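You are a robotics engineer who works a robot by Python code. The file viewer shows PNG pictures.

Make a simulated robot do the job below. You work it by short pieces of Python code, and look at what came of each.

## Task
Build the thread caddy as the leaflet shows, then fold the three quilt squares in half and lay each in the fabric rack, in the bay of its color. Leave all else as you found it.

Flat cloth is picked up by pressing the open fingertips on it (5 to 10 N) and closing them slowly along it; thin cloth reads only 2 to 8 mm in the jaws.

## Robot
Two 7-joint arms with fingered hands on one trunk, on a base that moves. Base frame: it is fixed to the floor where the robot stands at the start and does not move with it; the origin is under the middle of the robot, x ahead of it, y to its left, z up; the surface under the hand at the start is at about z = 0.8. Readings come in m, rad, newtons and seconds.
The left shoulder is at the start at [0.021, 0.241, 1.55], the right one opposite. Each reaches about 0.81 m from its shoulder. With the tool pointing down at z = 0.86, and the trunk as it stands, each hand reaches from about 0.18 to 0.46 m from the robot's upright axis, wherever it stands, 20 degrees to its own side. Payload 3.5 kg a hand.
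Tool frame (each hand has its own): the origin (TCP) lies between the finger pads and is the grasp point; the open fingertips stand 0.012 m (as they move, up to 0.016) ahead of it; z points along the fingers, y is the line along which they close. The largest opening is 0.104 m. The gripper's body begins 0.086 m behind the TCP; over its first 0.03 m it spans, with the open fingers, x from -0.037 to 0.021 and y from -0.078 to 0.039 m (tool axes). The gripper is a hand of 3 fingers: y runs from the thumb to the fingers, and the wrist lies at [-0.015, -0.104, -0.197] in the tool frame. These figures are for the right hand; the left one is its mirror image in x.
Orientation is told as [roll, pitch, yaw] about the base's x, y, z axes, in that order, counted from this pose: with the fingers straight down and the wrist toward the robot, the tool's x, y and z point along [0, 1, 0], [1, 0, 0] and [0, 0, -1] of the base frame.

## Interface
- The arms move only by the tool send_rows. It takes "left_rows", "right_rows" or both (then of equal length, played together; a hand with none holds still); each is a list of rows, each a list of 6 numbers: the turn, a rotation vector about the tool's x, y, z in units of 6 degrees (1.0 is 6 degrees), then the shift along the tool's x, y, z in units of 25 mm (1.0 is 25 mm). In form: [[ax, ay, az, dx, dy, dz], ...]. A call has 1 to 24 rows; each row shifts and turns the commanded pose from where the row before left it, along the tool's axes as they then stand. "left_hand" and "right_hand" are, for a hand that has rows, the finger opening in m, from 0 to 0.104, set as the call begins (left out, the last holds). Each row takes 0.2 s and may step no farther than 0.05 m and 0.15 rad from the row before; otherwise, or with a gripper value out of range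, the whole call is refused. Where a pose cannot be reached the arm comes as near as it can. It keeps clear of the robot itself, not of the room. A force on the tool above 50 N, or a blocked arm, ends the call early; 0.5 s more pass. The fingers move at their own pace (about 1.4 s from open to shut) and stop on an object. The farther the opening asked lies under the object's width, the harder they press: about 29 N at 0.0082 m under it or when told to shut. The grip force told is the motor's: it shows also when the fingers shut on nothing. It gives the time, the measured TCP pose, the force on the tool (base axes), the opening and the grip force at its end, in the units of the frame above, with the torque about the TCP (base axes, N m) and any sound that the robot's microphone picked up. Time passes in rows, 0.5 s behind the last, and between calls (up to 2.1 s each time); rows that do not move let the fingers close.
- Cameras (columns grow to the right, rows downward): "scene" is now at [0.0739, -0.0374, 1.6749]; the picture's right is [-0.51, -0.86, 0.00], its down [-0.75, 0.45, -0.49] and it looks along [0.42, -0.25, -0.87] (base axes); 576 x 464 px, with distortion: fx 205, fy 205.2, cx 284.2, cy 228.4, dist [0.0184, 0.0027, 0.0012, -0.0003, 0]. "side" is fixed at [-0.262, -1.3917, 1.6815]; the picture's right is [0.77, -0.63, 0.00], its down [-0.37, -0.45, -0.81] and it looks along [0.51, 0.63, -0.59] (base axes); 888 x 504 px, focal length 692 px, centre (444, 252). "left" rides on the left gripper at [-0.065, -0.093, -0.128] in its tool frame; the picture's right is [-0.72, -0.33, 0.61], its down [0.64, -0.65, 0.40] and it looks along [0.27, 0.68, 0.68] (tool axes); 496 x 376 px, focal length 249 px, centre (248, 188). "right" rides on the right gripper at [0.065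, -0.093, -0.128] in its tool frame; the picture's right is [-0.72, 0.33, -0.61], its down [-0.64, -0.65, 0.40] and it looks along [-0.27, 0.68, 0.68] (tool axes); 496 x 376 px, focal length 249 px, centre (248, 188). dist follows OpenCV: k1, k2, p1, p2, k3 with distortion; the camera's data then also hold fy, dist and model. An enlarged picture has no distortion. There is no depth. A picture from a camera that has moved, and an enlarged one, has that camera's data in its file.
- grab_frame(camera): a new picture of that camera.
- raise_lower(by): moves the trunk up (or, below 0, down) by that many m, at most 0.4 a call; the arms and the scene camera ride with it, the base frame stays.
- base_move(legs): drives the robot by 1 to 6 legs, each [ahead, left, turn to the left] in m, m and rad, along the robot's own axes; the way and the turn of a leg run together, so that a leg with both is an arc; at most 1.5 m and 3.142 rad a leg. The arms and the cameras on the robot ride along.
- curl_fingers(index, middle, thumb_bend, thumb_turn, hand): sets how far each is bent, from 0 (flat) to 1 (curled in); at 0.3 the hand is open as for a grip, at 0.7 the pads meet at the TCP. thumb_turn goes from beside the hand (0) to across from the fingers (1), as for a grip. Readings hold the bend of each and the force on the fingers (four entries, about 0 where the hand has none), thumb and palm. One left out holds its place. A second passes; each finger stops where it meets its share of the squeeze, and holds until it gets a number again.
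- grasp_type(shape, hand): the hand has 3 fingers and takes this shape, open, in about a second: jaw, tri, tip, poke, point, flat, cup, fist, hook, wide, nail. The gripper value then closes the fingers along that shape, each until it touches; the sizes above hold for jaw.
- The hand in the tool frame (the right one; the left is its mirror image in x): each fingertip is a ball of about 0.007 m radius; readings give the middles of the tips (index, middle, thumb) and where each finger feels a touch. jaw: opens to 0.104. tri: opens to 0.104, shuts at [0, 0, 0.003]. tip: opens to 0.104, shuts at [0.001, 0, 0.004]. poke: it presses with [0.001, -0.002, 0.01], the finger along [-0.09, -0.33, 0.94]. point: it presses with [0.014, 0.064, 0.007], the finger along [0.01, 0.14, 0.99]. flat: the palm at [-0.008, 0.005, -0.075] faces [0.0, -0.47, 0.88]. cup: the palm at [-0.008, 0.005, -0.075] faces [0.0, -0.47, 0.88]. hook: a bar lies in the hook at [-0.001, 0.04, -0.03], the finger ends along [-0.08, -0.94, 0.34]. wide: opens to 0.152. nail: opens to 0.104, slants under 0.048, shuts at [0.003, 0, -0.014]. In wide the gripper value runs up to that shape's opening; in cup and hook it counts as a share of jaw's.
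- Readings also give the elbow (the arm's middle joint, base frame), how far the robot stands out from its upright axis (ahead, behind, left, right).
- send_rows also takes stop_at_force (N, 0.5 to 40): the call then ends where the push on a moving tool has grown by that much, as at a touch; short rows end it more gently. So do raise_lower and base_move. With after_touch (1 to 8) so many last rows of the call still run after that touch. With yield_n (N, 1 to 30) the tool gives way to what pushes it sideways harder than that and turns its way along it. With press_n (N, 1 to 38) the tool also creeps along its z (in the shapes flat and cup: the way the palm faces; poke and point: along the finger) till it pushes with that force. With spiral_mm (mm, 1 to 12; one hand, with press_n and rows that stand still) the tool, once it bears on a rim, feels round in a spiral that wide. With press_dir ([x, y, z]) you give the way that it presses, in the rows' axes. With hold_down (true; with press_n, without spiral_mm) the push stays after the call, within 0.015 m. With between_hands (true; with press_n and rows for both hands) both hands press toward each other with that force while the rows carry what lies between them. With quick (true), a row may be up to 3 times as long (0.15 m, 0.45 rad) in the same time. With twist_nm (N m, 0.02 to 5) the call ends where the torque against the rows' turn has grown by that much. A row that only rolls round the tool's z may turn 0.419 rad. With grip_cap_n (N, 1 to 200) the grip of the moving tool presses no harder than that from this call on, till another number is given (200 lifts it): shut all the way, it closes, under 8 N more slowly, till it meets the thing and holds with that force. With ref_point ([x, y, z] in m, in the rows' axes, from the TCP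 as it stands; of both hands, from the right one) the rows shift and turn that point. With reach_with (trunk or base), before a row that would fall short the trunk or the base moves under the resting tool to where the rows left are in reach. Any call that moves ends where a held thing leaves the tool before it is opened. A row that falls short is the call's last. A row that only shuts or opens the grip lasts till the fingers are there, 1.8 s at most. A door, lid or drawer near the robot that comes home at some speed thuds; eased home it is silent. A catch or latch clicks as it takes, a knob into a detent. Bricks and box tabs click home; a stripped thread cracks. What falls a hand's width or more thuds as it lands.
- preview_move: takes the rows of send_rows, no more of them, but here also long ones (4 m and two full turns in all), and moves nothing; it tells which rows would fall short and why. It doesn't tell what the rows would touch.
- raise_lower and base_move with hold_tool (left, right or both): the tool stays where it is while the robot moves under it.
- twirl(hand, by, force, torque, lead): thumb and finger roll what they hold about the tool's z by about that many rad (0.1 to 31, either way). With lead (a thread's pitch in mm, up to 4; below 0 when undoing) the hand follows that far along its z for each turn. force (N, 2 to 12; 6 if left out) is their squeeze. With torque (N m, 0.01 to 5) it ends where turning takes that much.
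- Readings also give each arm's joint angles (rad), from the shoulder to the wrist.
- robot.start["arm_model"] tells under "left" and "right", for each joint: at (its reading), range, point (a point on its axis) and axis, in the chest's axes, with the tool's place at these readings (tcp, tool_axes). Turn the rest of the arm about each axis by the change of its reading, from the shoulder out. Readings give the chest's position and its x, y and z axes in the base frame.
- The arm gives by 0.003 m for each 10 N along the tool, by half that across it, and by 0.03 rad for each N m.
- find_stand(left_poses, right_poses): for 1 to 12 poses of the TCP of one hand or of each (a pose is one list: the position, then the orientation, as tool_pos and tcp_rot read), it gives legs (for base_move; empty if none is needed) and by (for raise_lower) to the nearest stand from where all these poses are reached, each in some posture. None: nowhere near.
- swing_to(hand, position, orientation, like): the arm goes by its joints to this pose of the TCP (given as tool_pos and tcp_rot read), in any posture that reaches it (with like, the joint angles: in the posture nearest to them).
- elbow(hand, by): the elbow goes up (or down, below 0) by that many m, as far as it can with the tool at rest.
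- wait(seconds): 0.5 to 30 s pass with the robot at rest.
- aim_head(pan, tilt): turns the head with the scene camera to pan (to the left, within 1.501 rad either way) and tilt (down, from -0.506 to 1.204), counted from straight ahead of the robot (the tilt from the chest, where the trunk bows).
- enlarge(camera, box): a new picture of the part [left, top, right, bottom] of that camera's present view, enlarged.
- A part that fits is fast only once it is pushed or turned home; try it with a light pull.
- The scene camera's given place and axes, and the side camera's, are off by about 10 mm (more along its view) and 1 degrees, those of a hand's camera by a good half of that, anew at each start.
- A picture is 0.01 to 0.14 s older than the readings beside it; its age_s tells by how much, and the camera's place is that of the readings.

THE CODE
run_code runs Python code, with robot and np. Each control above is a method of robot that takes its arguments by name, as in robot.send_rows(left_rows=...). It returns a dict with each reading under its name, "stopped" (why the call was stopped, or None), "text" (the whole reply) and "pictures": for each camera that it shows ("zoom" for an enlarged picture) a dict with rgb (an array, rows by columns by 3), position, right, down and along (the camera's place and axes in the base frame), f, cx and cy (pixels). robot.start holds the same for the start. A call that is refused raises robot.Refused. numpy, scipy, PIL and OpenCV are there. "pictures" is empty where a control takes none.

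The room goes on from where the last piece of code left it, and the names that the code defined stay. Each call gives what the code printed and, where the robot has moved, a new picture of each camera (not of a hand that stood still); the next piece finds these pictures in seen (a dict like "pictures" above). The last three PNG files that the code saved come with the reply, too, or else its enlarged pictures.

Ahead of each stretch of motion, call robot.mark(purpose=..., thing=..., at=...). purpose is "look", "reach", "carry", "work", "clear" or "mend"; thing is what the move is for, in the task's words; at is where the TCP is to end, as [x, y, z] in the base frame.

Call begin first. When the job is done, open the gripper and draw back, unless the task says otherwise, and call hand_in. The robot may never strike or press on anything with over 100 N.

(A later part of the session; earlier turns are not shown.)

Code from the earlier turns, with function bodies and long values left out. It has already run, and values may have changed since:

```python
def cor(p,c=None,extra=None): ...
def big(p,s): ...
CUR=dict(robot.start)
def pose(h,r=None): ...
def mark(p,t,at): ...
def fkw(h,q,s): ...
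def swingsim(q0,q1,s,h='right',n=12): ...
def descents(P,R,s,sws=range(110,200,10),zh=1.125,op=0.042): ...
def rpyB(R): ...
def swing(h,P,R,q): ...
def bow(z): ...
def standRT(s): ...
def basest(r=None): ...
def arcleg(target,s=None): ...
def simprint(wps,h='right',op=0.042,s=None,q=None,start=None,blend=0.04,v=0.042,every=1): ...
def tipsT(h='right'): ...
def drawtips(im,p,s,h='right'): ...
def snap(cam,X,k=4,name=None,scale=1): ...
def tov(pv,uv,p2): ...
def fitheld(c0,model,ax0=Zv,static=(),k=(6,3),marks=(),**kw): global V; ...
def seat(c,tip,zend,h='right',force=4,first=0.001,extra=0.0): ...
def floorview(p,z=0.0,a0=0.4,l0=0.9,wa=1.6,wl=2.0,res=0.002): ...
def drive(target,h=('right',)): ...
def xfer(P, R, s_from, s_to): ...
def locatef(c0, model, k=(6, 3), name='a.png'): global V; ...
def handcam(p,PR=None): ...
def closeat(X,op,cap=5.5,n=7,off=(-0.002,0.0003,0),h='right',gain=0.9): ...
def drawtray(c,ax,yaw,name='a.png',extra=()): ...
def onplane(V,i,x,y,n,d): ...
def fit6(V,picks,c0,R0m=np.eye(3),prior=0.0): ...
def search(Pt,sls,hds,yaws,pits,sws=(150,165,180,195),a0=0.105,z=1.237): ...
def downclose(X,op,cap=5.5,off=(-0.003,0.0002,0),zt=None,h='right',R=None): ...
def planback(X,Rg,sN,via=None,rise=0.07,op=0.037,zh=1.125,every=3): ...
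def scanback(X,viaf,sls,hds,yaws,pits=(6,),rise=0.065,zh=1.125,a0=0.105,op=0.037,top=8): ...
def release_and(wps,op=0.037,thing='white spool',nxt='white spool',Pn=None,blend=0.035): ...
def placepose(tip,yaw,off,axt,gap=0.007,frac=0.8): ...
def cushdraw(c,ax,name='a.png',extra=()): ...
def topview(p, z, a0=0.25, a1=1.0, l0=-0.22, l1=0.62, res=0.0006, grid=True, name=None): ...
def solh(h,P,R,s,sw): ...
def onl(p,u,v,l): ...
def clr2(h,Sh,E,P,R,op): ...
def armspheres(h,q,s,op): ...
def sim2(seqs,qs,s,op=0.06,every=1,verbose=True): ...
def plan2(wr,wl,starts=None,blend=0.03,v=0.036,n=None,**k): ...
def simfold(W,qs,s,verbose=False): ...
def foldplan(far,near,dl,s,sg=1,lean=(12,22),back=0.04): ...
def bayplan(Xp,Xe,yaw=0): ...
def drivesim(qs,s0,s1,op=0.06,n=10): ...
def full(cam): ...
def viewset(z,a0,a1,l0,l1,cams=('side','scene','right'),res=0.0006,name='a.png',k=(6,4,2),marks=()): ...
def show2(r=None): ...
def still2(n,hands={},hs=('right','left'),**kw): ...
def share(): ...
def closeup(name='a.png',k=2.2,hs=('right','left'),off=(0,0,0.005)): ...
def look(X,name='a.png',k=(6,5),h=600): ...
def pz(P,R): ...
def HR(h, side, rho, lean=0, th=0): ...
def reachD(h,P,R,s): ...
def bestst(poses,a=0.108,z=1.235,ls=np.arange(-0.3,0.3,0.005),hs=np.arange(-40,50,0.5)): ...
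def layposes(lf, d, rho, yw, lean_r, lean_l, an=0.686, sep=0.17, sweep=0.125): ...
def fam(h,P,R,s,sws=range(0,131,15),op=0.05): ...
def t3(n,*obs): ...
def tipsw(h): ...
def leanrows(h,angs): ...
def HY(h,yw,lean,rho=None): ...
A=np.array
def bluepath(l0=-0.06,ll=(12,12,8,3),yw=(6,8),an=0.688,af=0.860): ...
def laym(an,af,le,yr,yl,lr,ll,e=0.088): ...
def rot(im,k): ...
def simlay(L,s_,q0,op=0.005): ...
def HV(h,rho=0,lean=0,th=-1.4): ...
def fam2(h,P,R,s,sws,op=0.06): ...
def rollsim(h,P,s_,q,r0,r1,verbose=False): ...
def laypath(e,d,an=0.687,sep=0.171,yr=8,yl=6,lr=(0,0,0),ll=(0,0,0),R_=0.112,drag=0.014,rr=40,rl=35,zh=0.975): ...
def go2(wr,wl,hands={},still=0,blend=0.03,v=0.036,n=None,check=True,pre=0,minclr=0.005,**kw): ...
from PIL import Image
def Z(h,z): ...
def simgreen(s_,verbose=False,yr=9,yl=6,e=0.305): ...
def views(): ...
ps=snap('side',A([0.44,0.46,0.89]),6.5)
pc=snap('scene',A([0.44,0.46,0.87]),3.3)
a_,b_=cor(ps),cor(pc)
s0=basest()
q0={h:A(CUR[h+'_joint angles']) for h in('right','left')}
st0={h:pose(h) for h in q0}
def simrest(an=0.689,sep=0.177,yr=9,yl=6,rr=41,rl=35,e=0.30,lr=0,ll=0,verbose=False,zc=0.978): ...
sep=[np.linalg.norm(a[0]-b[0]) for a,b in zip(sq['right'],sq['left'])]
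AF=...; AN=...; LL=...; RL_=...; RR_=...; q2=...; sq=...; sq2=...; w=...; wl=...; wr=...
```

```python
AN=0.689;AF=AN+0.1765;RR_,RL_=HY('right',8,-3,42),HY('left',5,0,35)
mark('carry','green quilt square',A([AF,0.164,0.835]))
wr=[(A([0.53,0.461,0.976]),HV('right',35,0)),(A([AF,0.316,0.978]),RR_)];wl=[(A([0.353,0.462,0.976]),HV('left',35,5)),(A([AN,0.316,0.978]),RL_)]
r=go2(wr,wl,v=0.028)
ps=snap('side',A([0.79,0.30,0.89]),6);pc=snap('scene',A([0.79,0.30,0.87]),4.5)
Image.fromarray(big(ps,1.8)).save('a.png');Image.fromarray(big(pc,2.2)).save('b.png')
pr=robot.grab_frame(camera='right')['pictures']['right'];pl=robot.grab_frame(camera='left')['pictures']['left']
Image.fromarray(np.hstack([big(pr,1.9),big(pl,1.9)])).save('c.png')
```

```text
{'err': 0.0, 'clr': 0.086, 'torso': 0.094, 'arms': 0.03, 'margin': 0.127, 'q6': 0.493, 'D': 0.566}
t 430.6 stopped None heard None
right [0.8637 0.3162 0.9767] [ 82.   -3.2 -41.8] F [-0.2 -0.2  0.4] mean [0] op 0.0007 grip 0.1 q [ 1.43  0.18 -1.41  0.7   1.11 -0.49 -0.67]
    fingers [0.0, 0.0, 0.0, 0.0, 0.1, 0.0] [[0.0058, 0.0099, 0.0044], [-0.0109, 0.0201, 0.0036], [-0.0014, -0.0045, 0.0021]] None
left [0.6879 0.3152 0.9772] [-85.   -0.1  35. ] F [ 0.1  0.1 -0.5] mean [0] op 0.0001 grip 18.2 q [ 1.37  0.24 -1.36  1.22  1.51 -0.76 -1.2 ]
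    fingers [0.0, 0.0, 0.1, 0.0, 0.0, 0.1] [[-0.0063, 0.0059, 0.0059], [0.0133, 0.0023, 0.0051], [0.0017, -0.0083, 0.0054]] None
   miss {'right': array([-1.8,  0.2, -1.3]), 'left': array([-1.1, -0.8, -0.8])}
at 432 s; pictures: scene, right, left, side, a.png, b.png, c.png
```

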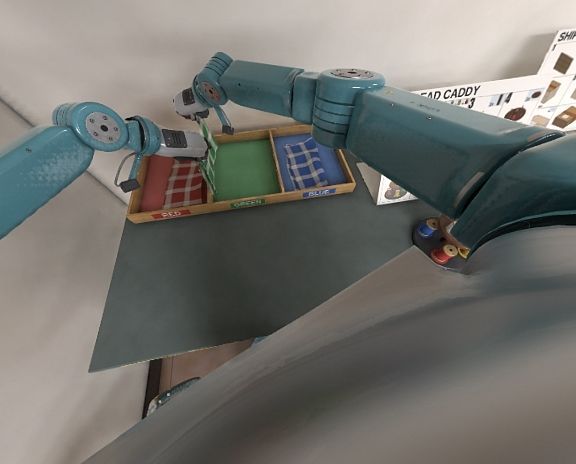

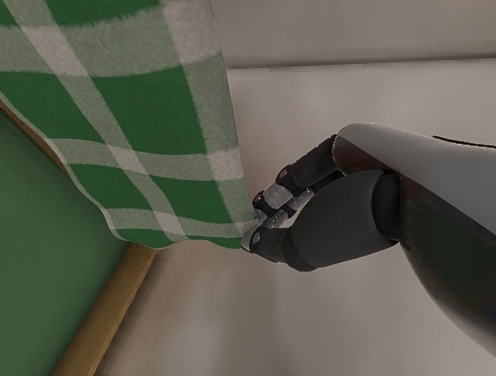

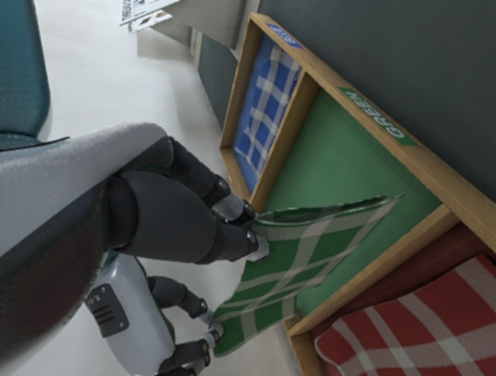

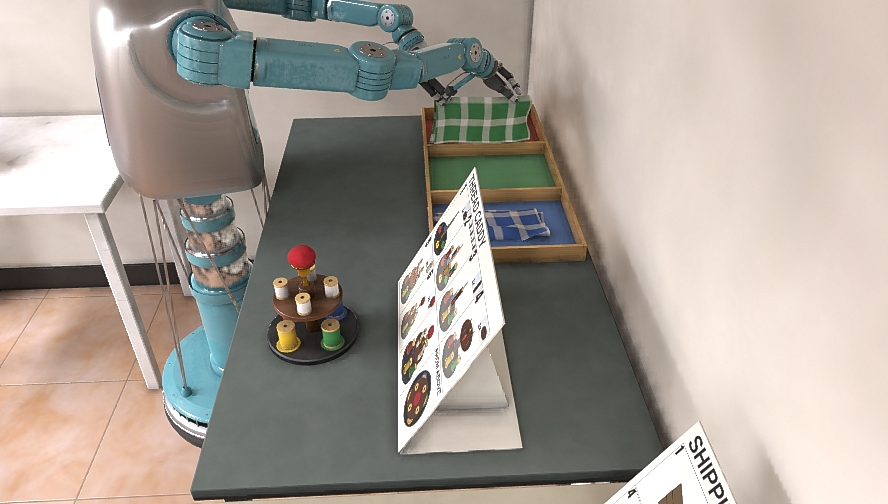

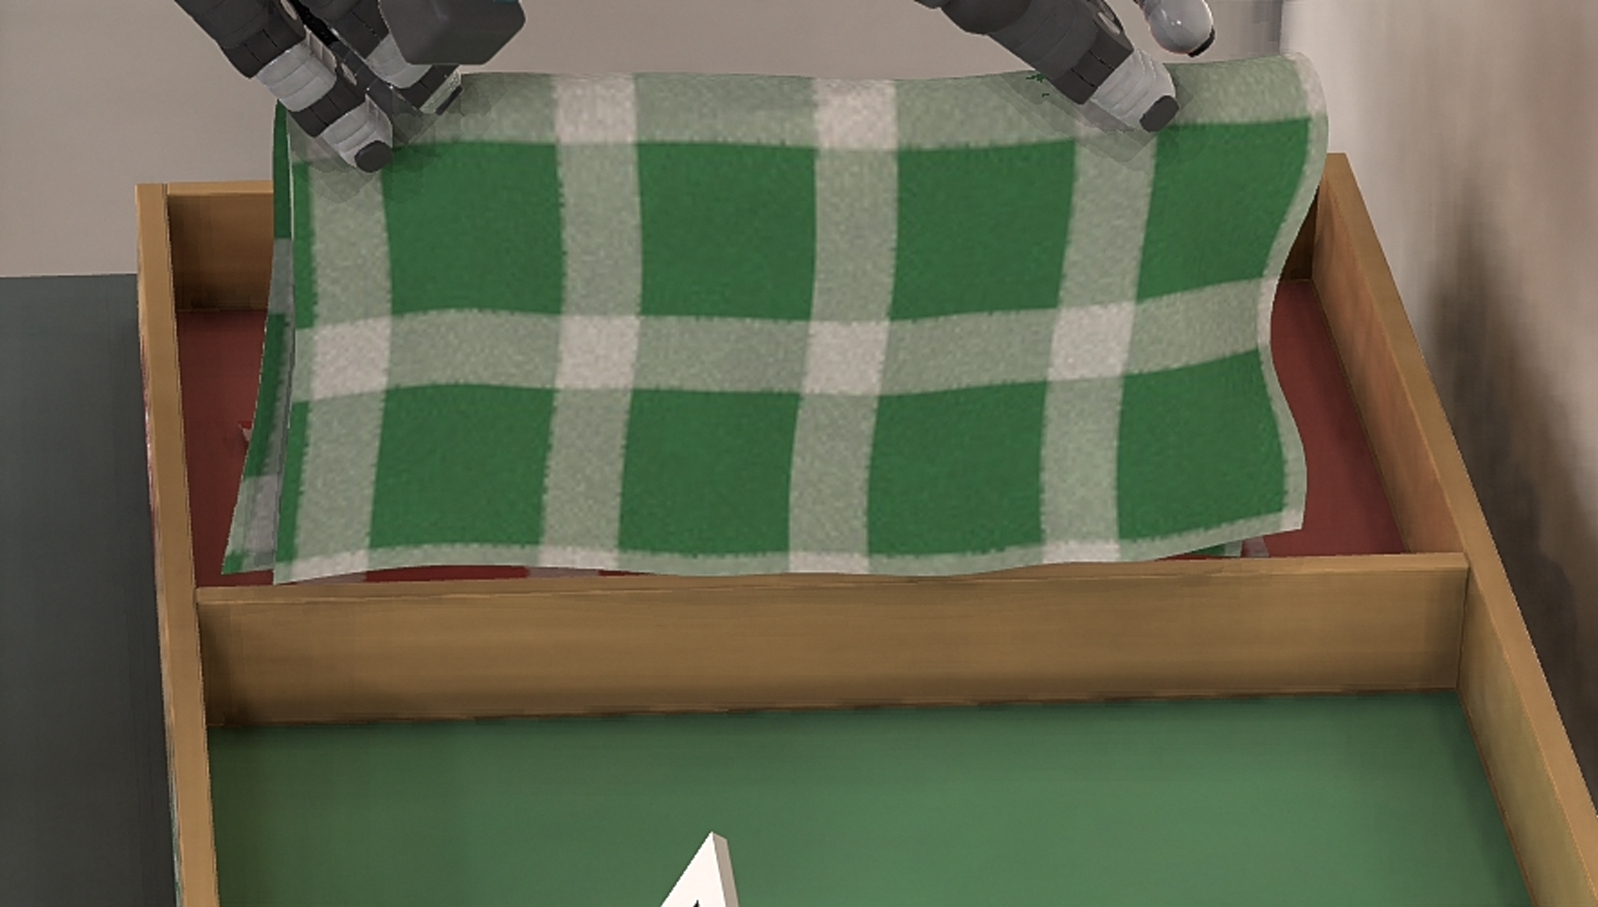

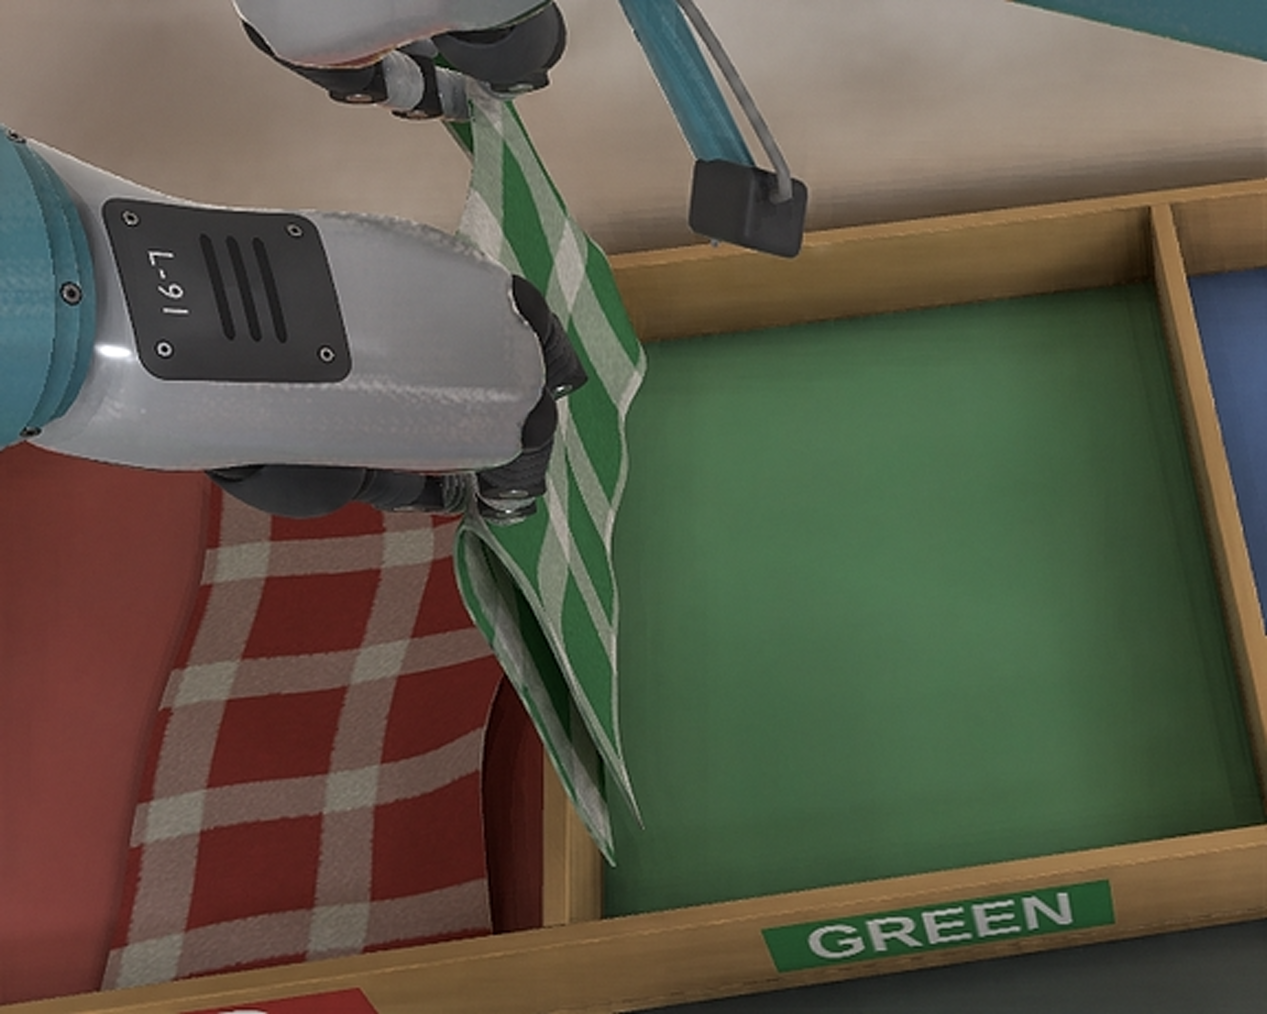

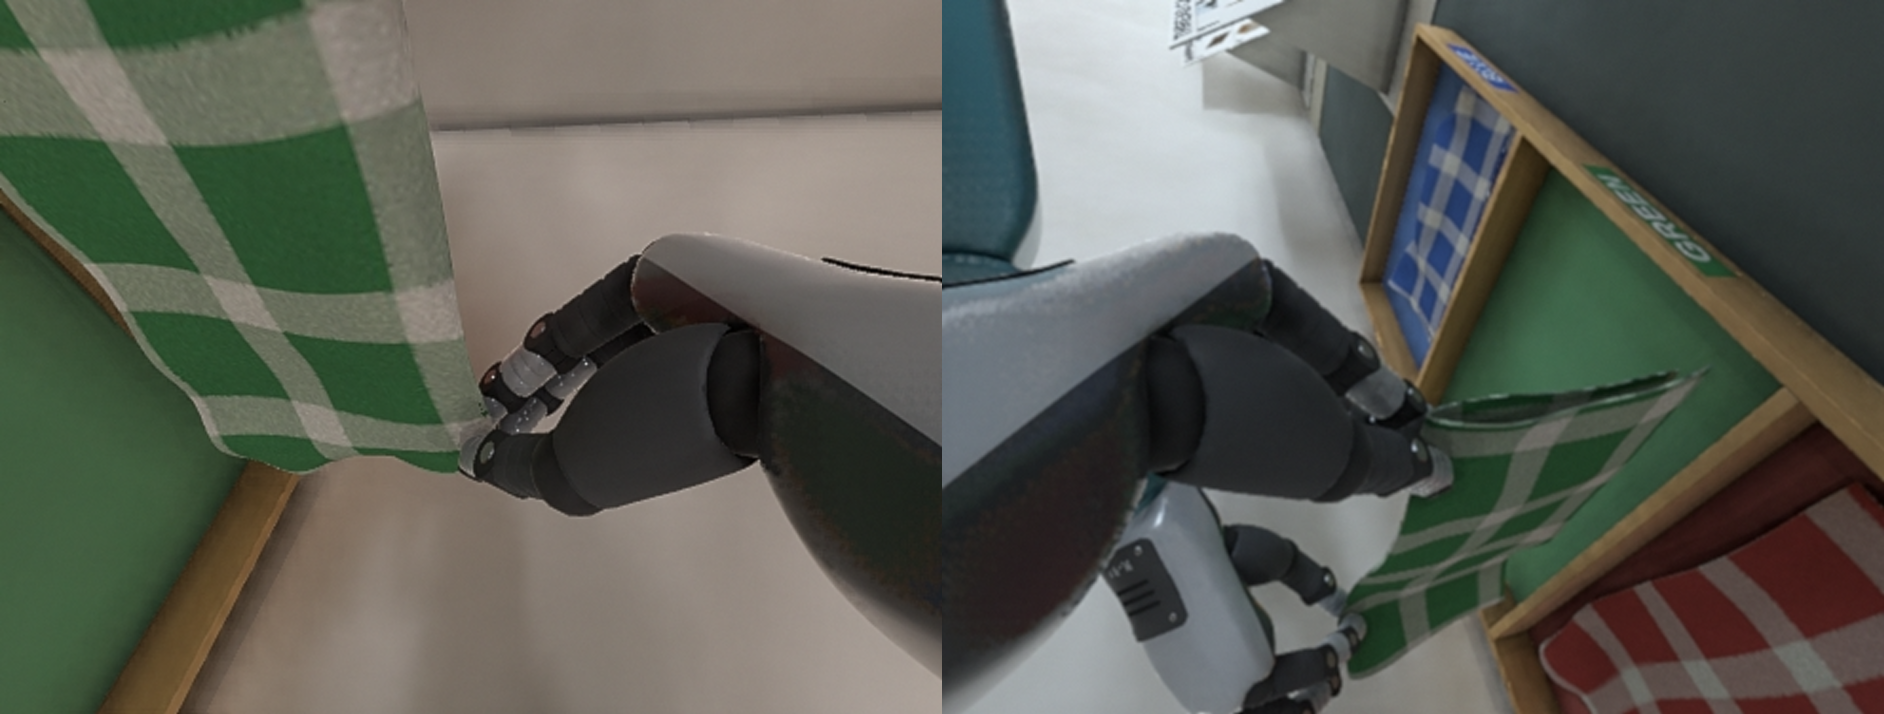

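```python
a_,b_=cor(ps),cor(pc);c_=cor(handcam(dict(pl,cam='left'))) if 'cam' not in pl else cor(handcam(pl))
t3('near -l',(a_,1.8,274,584),(b_,2.2,644,829));t3('near +l',(a_,1.8,222,574),(b_,2.2,614,867));t3('stripe4 bottom',(a_,1.8,1120,561),(b_,2.2,646,365))
t3('rim/divider corner',(a_,1.8,197,601),(b_,2.2,570,923))
plz=snap('left',A([0.89,0.32,0.87]),3);Image.fromarray(big(plz,2)).save('a.png')
```

```text
near -l [0.6644 0.3031 0.8595] [0.0009 0.0009]
near +l [0.6526 0.3127 0.8577] [0.0006 0.0006]
stripe4 bottom [0.8654 0.296  0.8648] [0.0011 0.0011]
rim/divider corner [0.647  0.3312 0.8411] [0.0007 0.0007]
at 432 s; pictures: a.png
```

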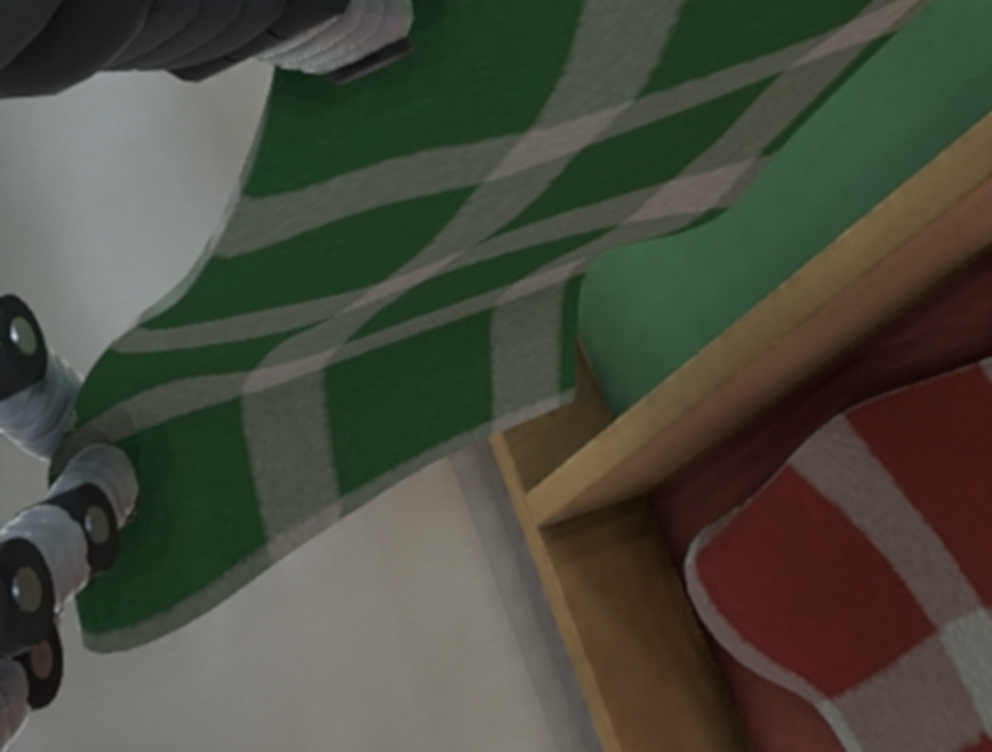

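```python
t3('far +l',(a_,1.8,1240,557),(cor(plz),2,574,400));t3('far rim/divider (green side)',(a_,1.8,1467,568),(cor(plz),2,528,494))
```

```text
far +l [0.8989 0.3268 0.8479] [0.0001 0.0001]
far rim/divider (green side) [0.9559 0.3338 0.8394] [0.0003 0.0003]
at 432 s; pictures: none, as the robot has not moved
```

```python
AN=0.692;AF=AN+0.1765
LL=[(0.310,0.930),(0.275,0.919),(0.238,0.902),(0.20,0.876),(0.164,0.835)]
r=go2([(A([AF,l,z]),RR_) for l,z in LL],[(A([AN,l,z]),RL_) for l,z in LL],v=0.017,blend=0.015)
def bayviews(X=(0.79,0.22,0.82)):
    ps=snap('side',A(X),6);pc=snap('scene',A(X),4.5)
    Image.fromarray(big(ps,1.8)).save('a.png');Image.fromarray(big(pc,2.2)).save('b.png')
    pr=robot.grab_frame(camera='right')['pictures']['right'];pl=robot.grab_frame(camera='left')['pictures']['left']
    Image.fromarray(np.hstack([big(pr,1.9),big(pl,1.9)])).save('c.png')
bayviews()
```

```text
{'err': 0.0, 'clr': 0.012, 'torso': 0.039, 'arms': 0.029, 'margin': 0.087, 'q6': 0.243, 'D': 0.576}
t 435.1 stopped None heard None
right [0.8676 0.1641 0.8346] [ 81.7  -2.8 -42.2] F [ 0.2 -0.5  0.2] mean [0] op 0.0007 grip 0.0 q [ 1.16  0.46 -1.4   0.76  1.53 -0.22 -1.21]
    fingers [0.1, 0.0, 0.0, 0.0, 0.0, 0.1] [[0.0058, 0.0099, 0.0044], [-0.0109, 0.0201, 0.0036], [-0.0014, -0.0045, 0.0021]] None
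left [0.6916 0.1631 0.8344] [-85.   -0.1  35. ] F [ 0.2 -0.2  0.2] mean [0] op 0.0001 grip 17.6 q [ 1.13 -0.3  -1.42  0.59  1.45 -0.51 -1.42]
    fingers [0.0, 0.1, 0.0, 0.0, 0.0, 0.0] [[-0.0063, 0.0059, 0.0059], [0.0133, 0.0023, 0.0051], [0.0017, -0.0083, 0.0054]] None
   miss {'right': array([-0.9,  0.1, -0.4]), 'left': array([-0.4, -0.9, -0.6])}
at 435 s; pictures: scene, right, left, side, a.png, b.png, c.png
```

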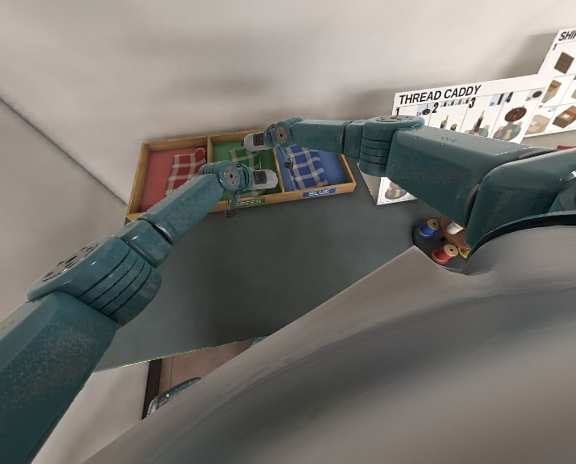

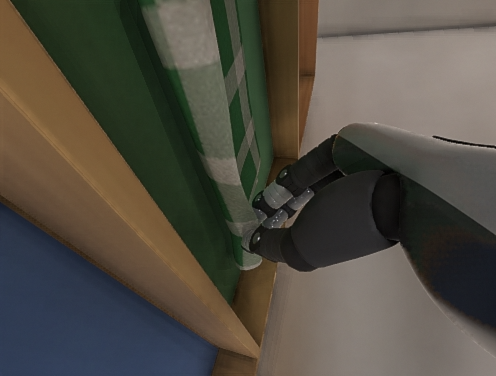

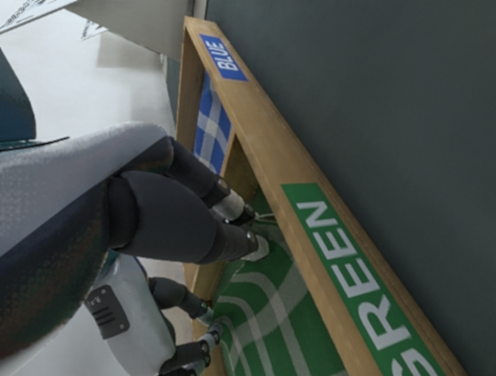

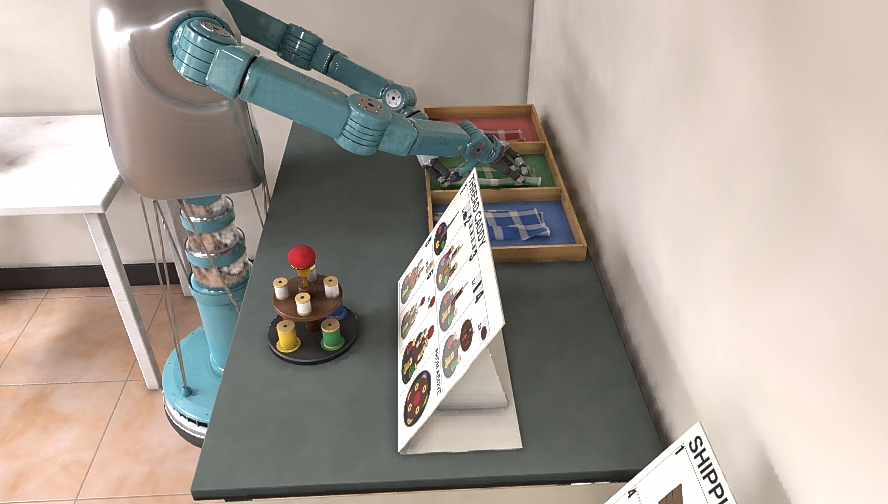

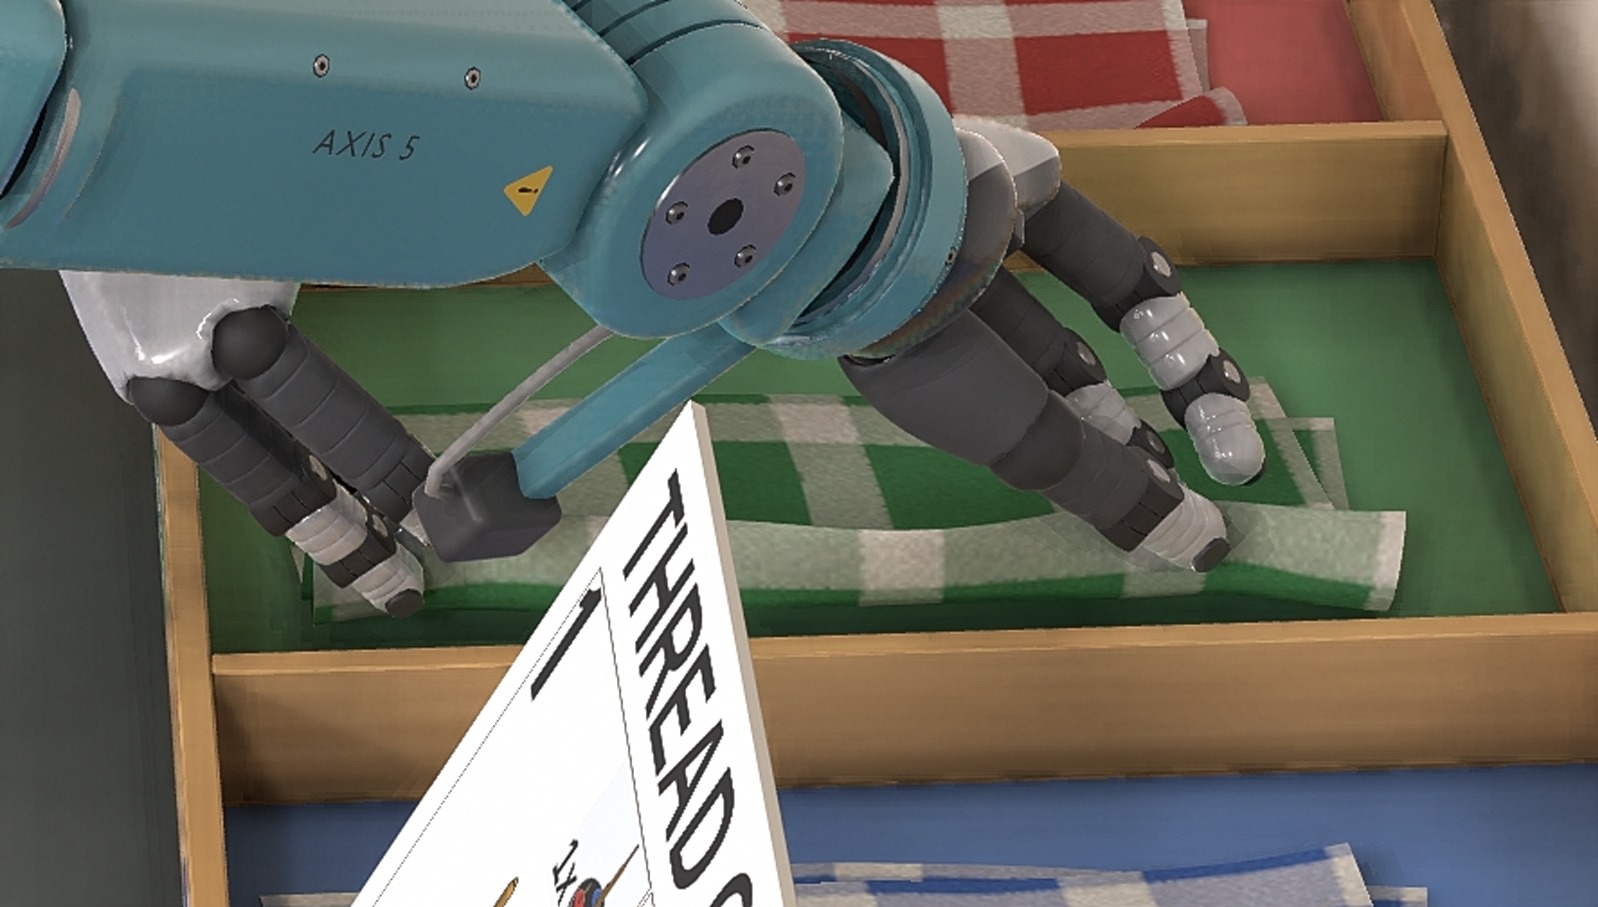

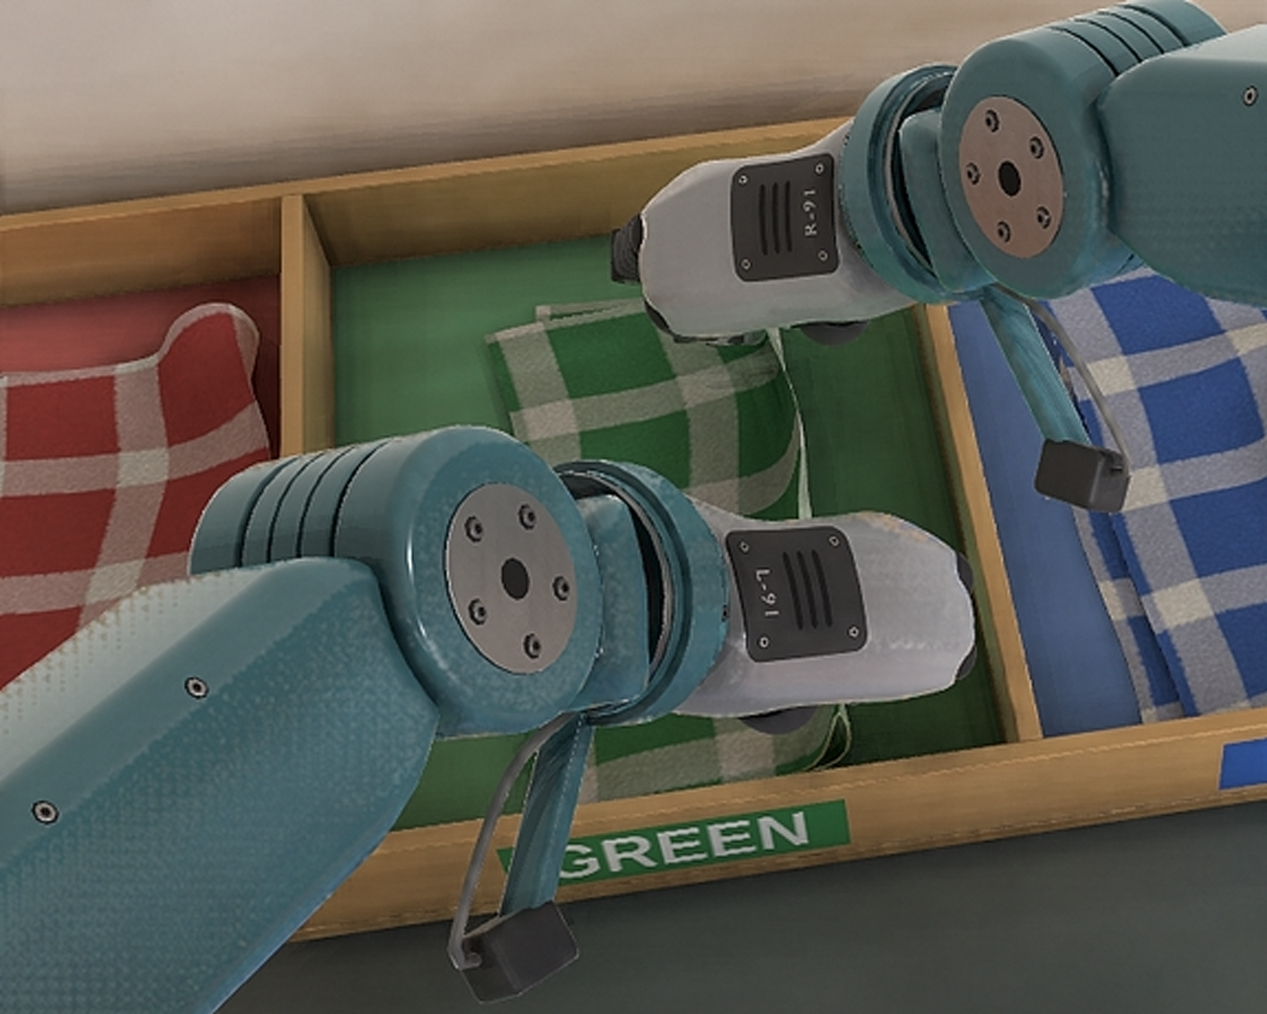

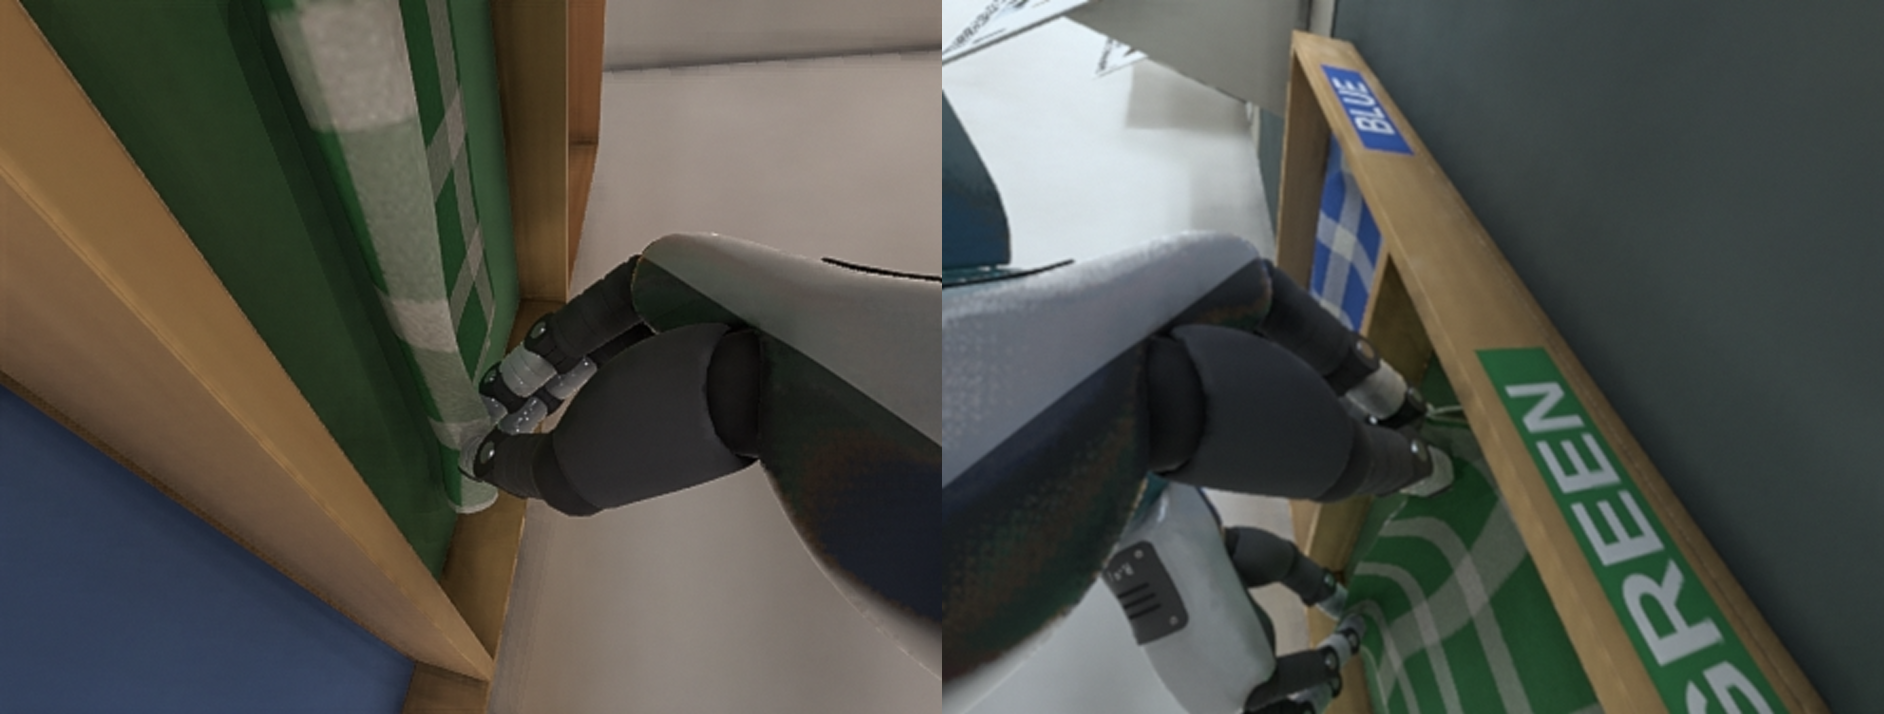

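```python
s0=basest();q0={h:A(CUR[h+'_joint angles']) for h in('right','left')}
Pr,Rr=pose('right');Pl,Rl=pose('left')
wr=[(Pr+[0,-0.016,-0.005],Rr),(Pr+[-0.004,-0.024,0.03],Rr),(Pr+[-0.04,-0.02,0.085],HY('right',4,0,36))]
wl=[(Pl+[0,-0.016,-0.005],Rl),(Pl+[-0.004,-0.022,0.03],Rl),(Pl+[-0.05,0.0,0.085],HY('left',3,0,33))]
sq=plan2(wr,wl,v=0.014,blend=0.008);q2,w=sim2(sq,q0,s0,0.014,verbose=True);print(w)
```

```text
r [0.868 0.158 0.833] [ 82.  -3. -42.] [ 1.1  0.5 -1.4  0.8  1.5 -0.2 -1.2] sw84 e0.000 0.017 r1 tor0.16 | l [0.692 0.157 0.832] [-85.  -0.  35.] [ 1.1 -0.3 -1.4  0.5  1.5 -0.5 -1.4] sw62 e0.000 0.011 rf tor0.04 | arms 0.022
r [0.867 0.148 0.832] [ 82.  -3. -42.] [ 1.1  0.5 -1.4  0.8  1.6 -0.2 -1.3] sw84 e0.000 0.008 r1 tor0.16 | l [0.691 0.147 0.833] [-85.  -0.  35.] [ 1.1 -0.4 -1.4  0.5  1.5 -0.5 -1.5] sw62 e0.000 0.007 r1 tor0.03 | arms 0.022
r [0.866 0.145 0.844] [ 82.  -3. -42.] [ 1.2  0.5 -1.5  0.9  1.4 -0.2 -1.1] sw87 e0.000 0.014 r1 tor0.17 | l [0.69  0.144 0.846] [-85.  -0.  35.] [ 1.2 -0.3 -1.5  0.6  1.4 -0.5 -1.3] sw65 e0.000 0.013 r1 tor0.04 | arms 0.022
r [0.865 0.142 0.856] [ 82.  -3. -42.] [ 1.2  0.6 -1.5  0.9  1.3 -0.2 -0.9] sw89 e0.000 0.015 r1 tor0.18 | l [0.688 0.142 0.859] [-85.  -0.  35.] [ 1.2 -0.3 -1.5  0.7  1.4 -0.5 -1.2] sw68 e0.000 0.015 r1 tor0.05 | arms 0.023
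r [0.861 0.14  0.868] [ 82.  -3. -42.] [ 1.2  0.6 -1.5  1.   1.3 -0.3 -0.9] sw89 e0.000 0.022 r1 tor0.18 | l [0.682 0.144 0.871] [-85.  -0.  35.] [ 1.2 -0.2 -1.5  0.8  1.3 -0.5 -1.1] sw70 e0.000 0.024 r1 tor0.06 | arms 0.028
r [0.855 0.141 0.878] [ 83.  -2. -41.] [ 1.2  0.7 -1.5  1.1  1.3 -0.3 -0.8] sw89 e0.000 0.032 r1 tor0.18 | l [0.674 0.147 0.88 ] [-86.  -0.  34.] [ 1.2 -0.2 -1.5  0.9  1.2 -0.6 -1. ] sw72 e0.000 0.034 rf tor0.07 | arms 0.035
r [0.848 0.142 0.889] [ 84.  -2. -40.] [ 1.3  0.7 -1.5  1.1  1.3 -0.4 -0.8] sw89 e0.000 0.042 r1 tor0.19 | l [0.666 0.151 0.89 ] [-86.  -0.  34.] [ 1.2 -0.1 -1.5  1.   1.2 -0.6 -0.9] sw73 e0.000 0.039 rf tor0.08 | arms 0.041
r [0.841 0.143 0.899] [ 84.  -1. -38.] [ 1.3  0.7 -1.5  1.2  1.3 -0.4 -0.8] sw88 e0.000 0.052 r1 tor0.19 | l [0.658 0.155 0.9  ] [-86.  -0.  34.] [ 1.3 -0.1 -1.5  1.1  1.2 -0.6 -0.9] sw74 e0.000 0.047 rf tor0.08 | arms 0.048
r [0.834 0.143 0.909] [ 85.  -0. -37.] [ 1.3  0.7 -1.5  1.2  1.3 -0.4 -0.8] sw88 e0.000 0.062 r1 tor0.19 | l [0.65  0.159 0.91 ] [-87.  -0.  33.] [ 1.3 -0.1 -1.5  1.2  1.2 -0.6 -0.8] sw74 e0.000 0.056 rf tor0.09 | arms 0.055
r [0.83  0.144 0.916] [ 86.  -0. -36.] [ 1.3  0.7 -1.5  1.2  1.3 -0.5 -0.8] sw88 e0.000 0.069 r1 tor0.19 | l [0.644 0.162 0.916] [-87.  -0.  33.] [ 1.3 -0.  -1.5  1.2  1.2 -0.7 -0.8] sw75 e0.000 0.063 rf tor0.10 | arms 0.060
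r [0.828 0.144 0.92 ] [ 86.   0. -36.] [ 1.3  0.7 -1.5  1.2  1.3 -0.5 -0.8] sw88 e0.000 0.072 r1 tor0.19 | l [0.642 0.163 0.919] [-87.   0.  33.] [ 1.3 -0.  -1.5  1.3  1.2 -0.7 -0.8] sw75 e0.000 0.066 rf tor0.10 | arms 0.062
{'err': 0.0, 'clr': 0.007, 'torso': 0.03, 'arms': 0.022, 'margin': 0.041, 'q6': 0.215, 'D': 0.576}
at 435 s; pictures: none, as the robot has not moved
```

```python
mark('clear','green quilt square',wr[-1][0])
r=go2(wr,wl,hands={'right':0.014,'left':0.014},pre=2,v=0.014,blend=0.008,minclr=0.002)
bayviews()
```

```text
{'err': 0.0, 'clr': 0.007, 'torso': 0.03, 'arms': 0.022, 'margin': 0.041, 'q6': 0.215, 'D': 0.576}
t 438.6 stopped None heard None
right [0.8277 0.1423 0.9209] [ 86.   0. -36.] F [ 0.7 -0.8 -0.6] mean [0] op 0.0128 grip 0.1 q [ 1.34  0.74 -1.49  1.25  1.34 -0.48 -0.82]
    fingers [0.2, 0.0, 0.1, 0.1, 0.0, 0.0] [[0.0063, 0.0145, 0.0043], [-0.0109, 0.0144, 0.0037], [0.0001, -0.0146, 0.0031]] None
left [0.642  0.1631 0.9211] [-86.9   0.2  33.1] F [ 0.9  0.1 -0.9] mean [0] op 0.0156 grip 0.1 q [ 1.31 -0.02 -1.54  1.25  1.16 -0.65 -0.77]
    fingers [0.0, 0.0, 0.0, 0.0, 0.0, 0.1] [[-0.0059, 0.014, 0.0044], [0.0108, 0.0152, 0.0037], [0.0001, -0.0147, 0.0029]] None
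   miss {'right': array([ 0.2, -1.8,  1.3]), 'left': array([0.4, 0.1, 1.7])}
at 439 s; pictures: scene, right, left, side, a.png, b.png, c.png
```

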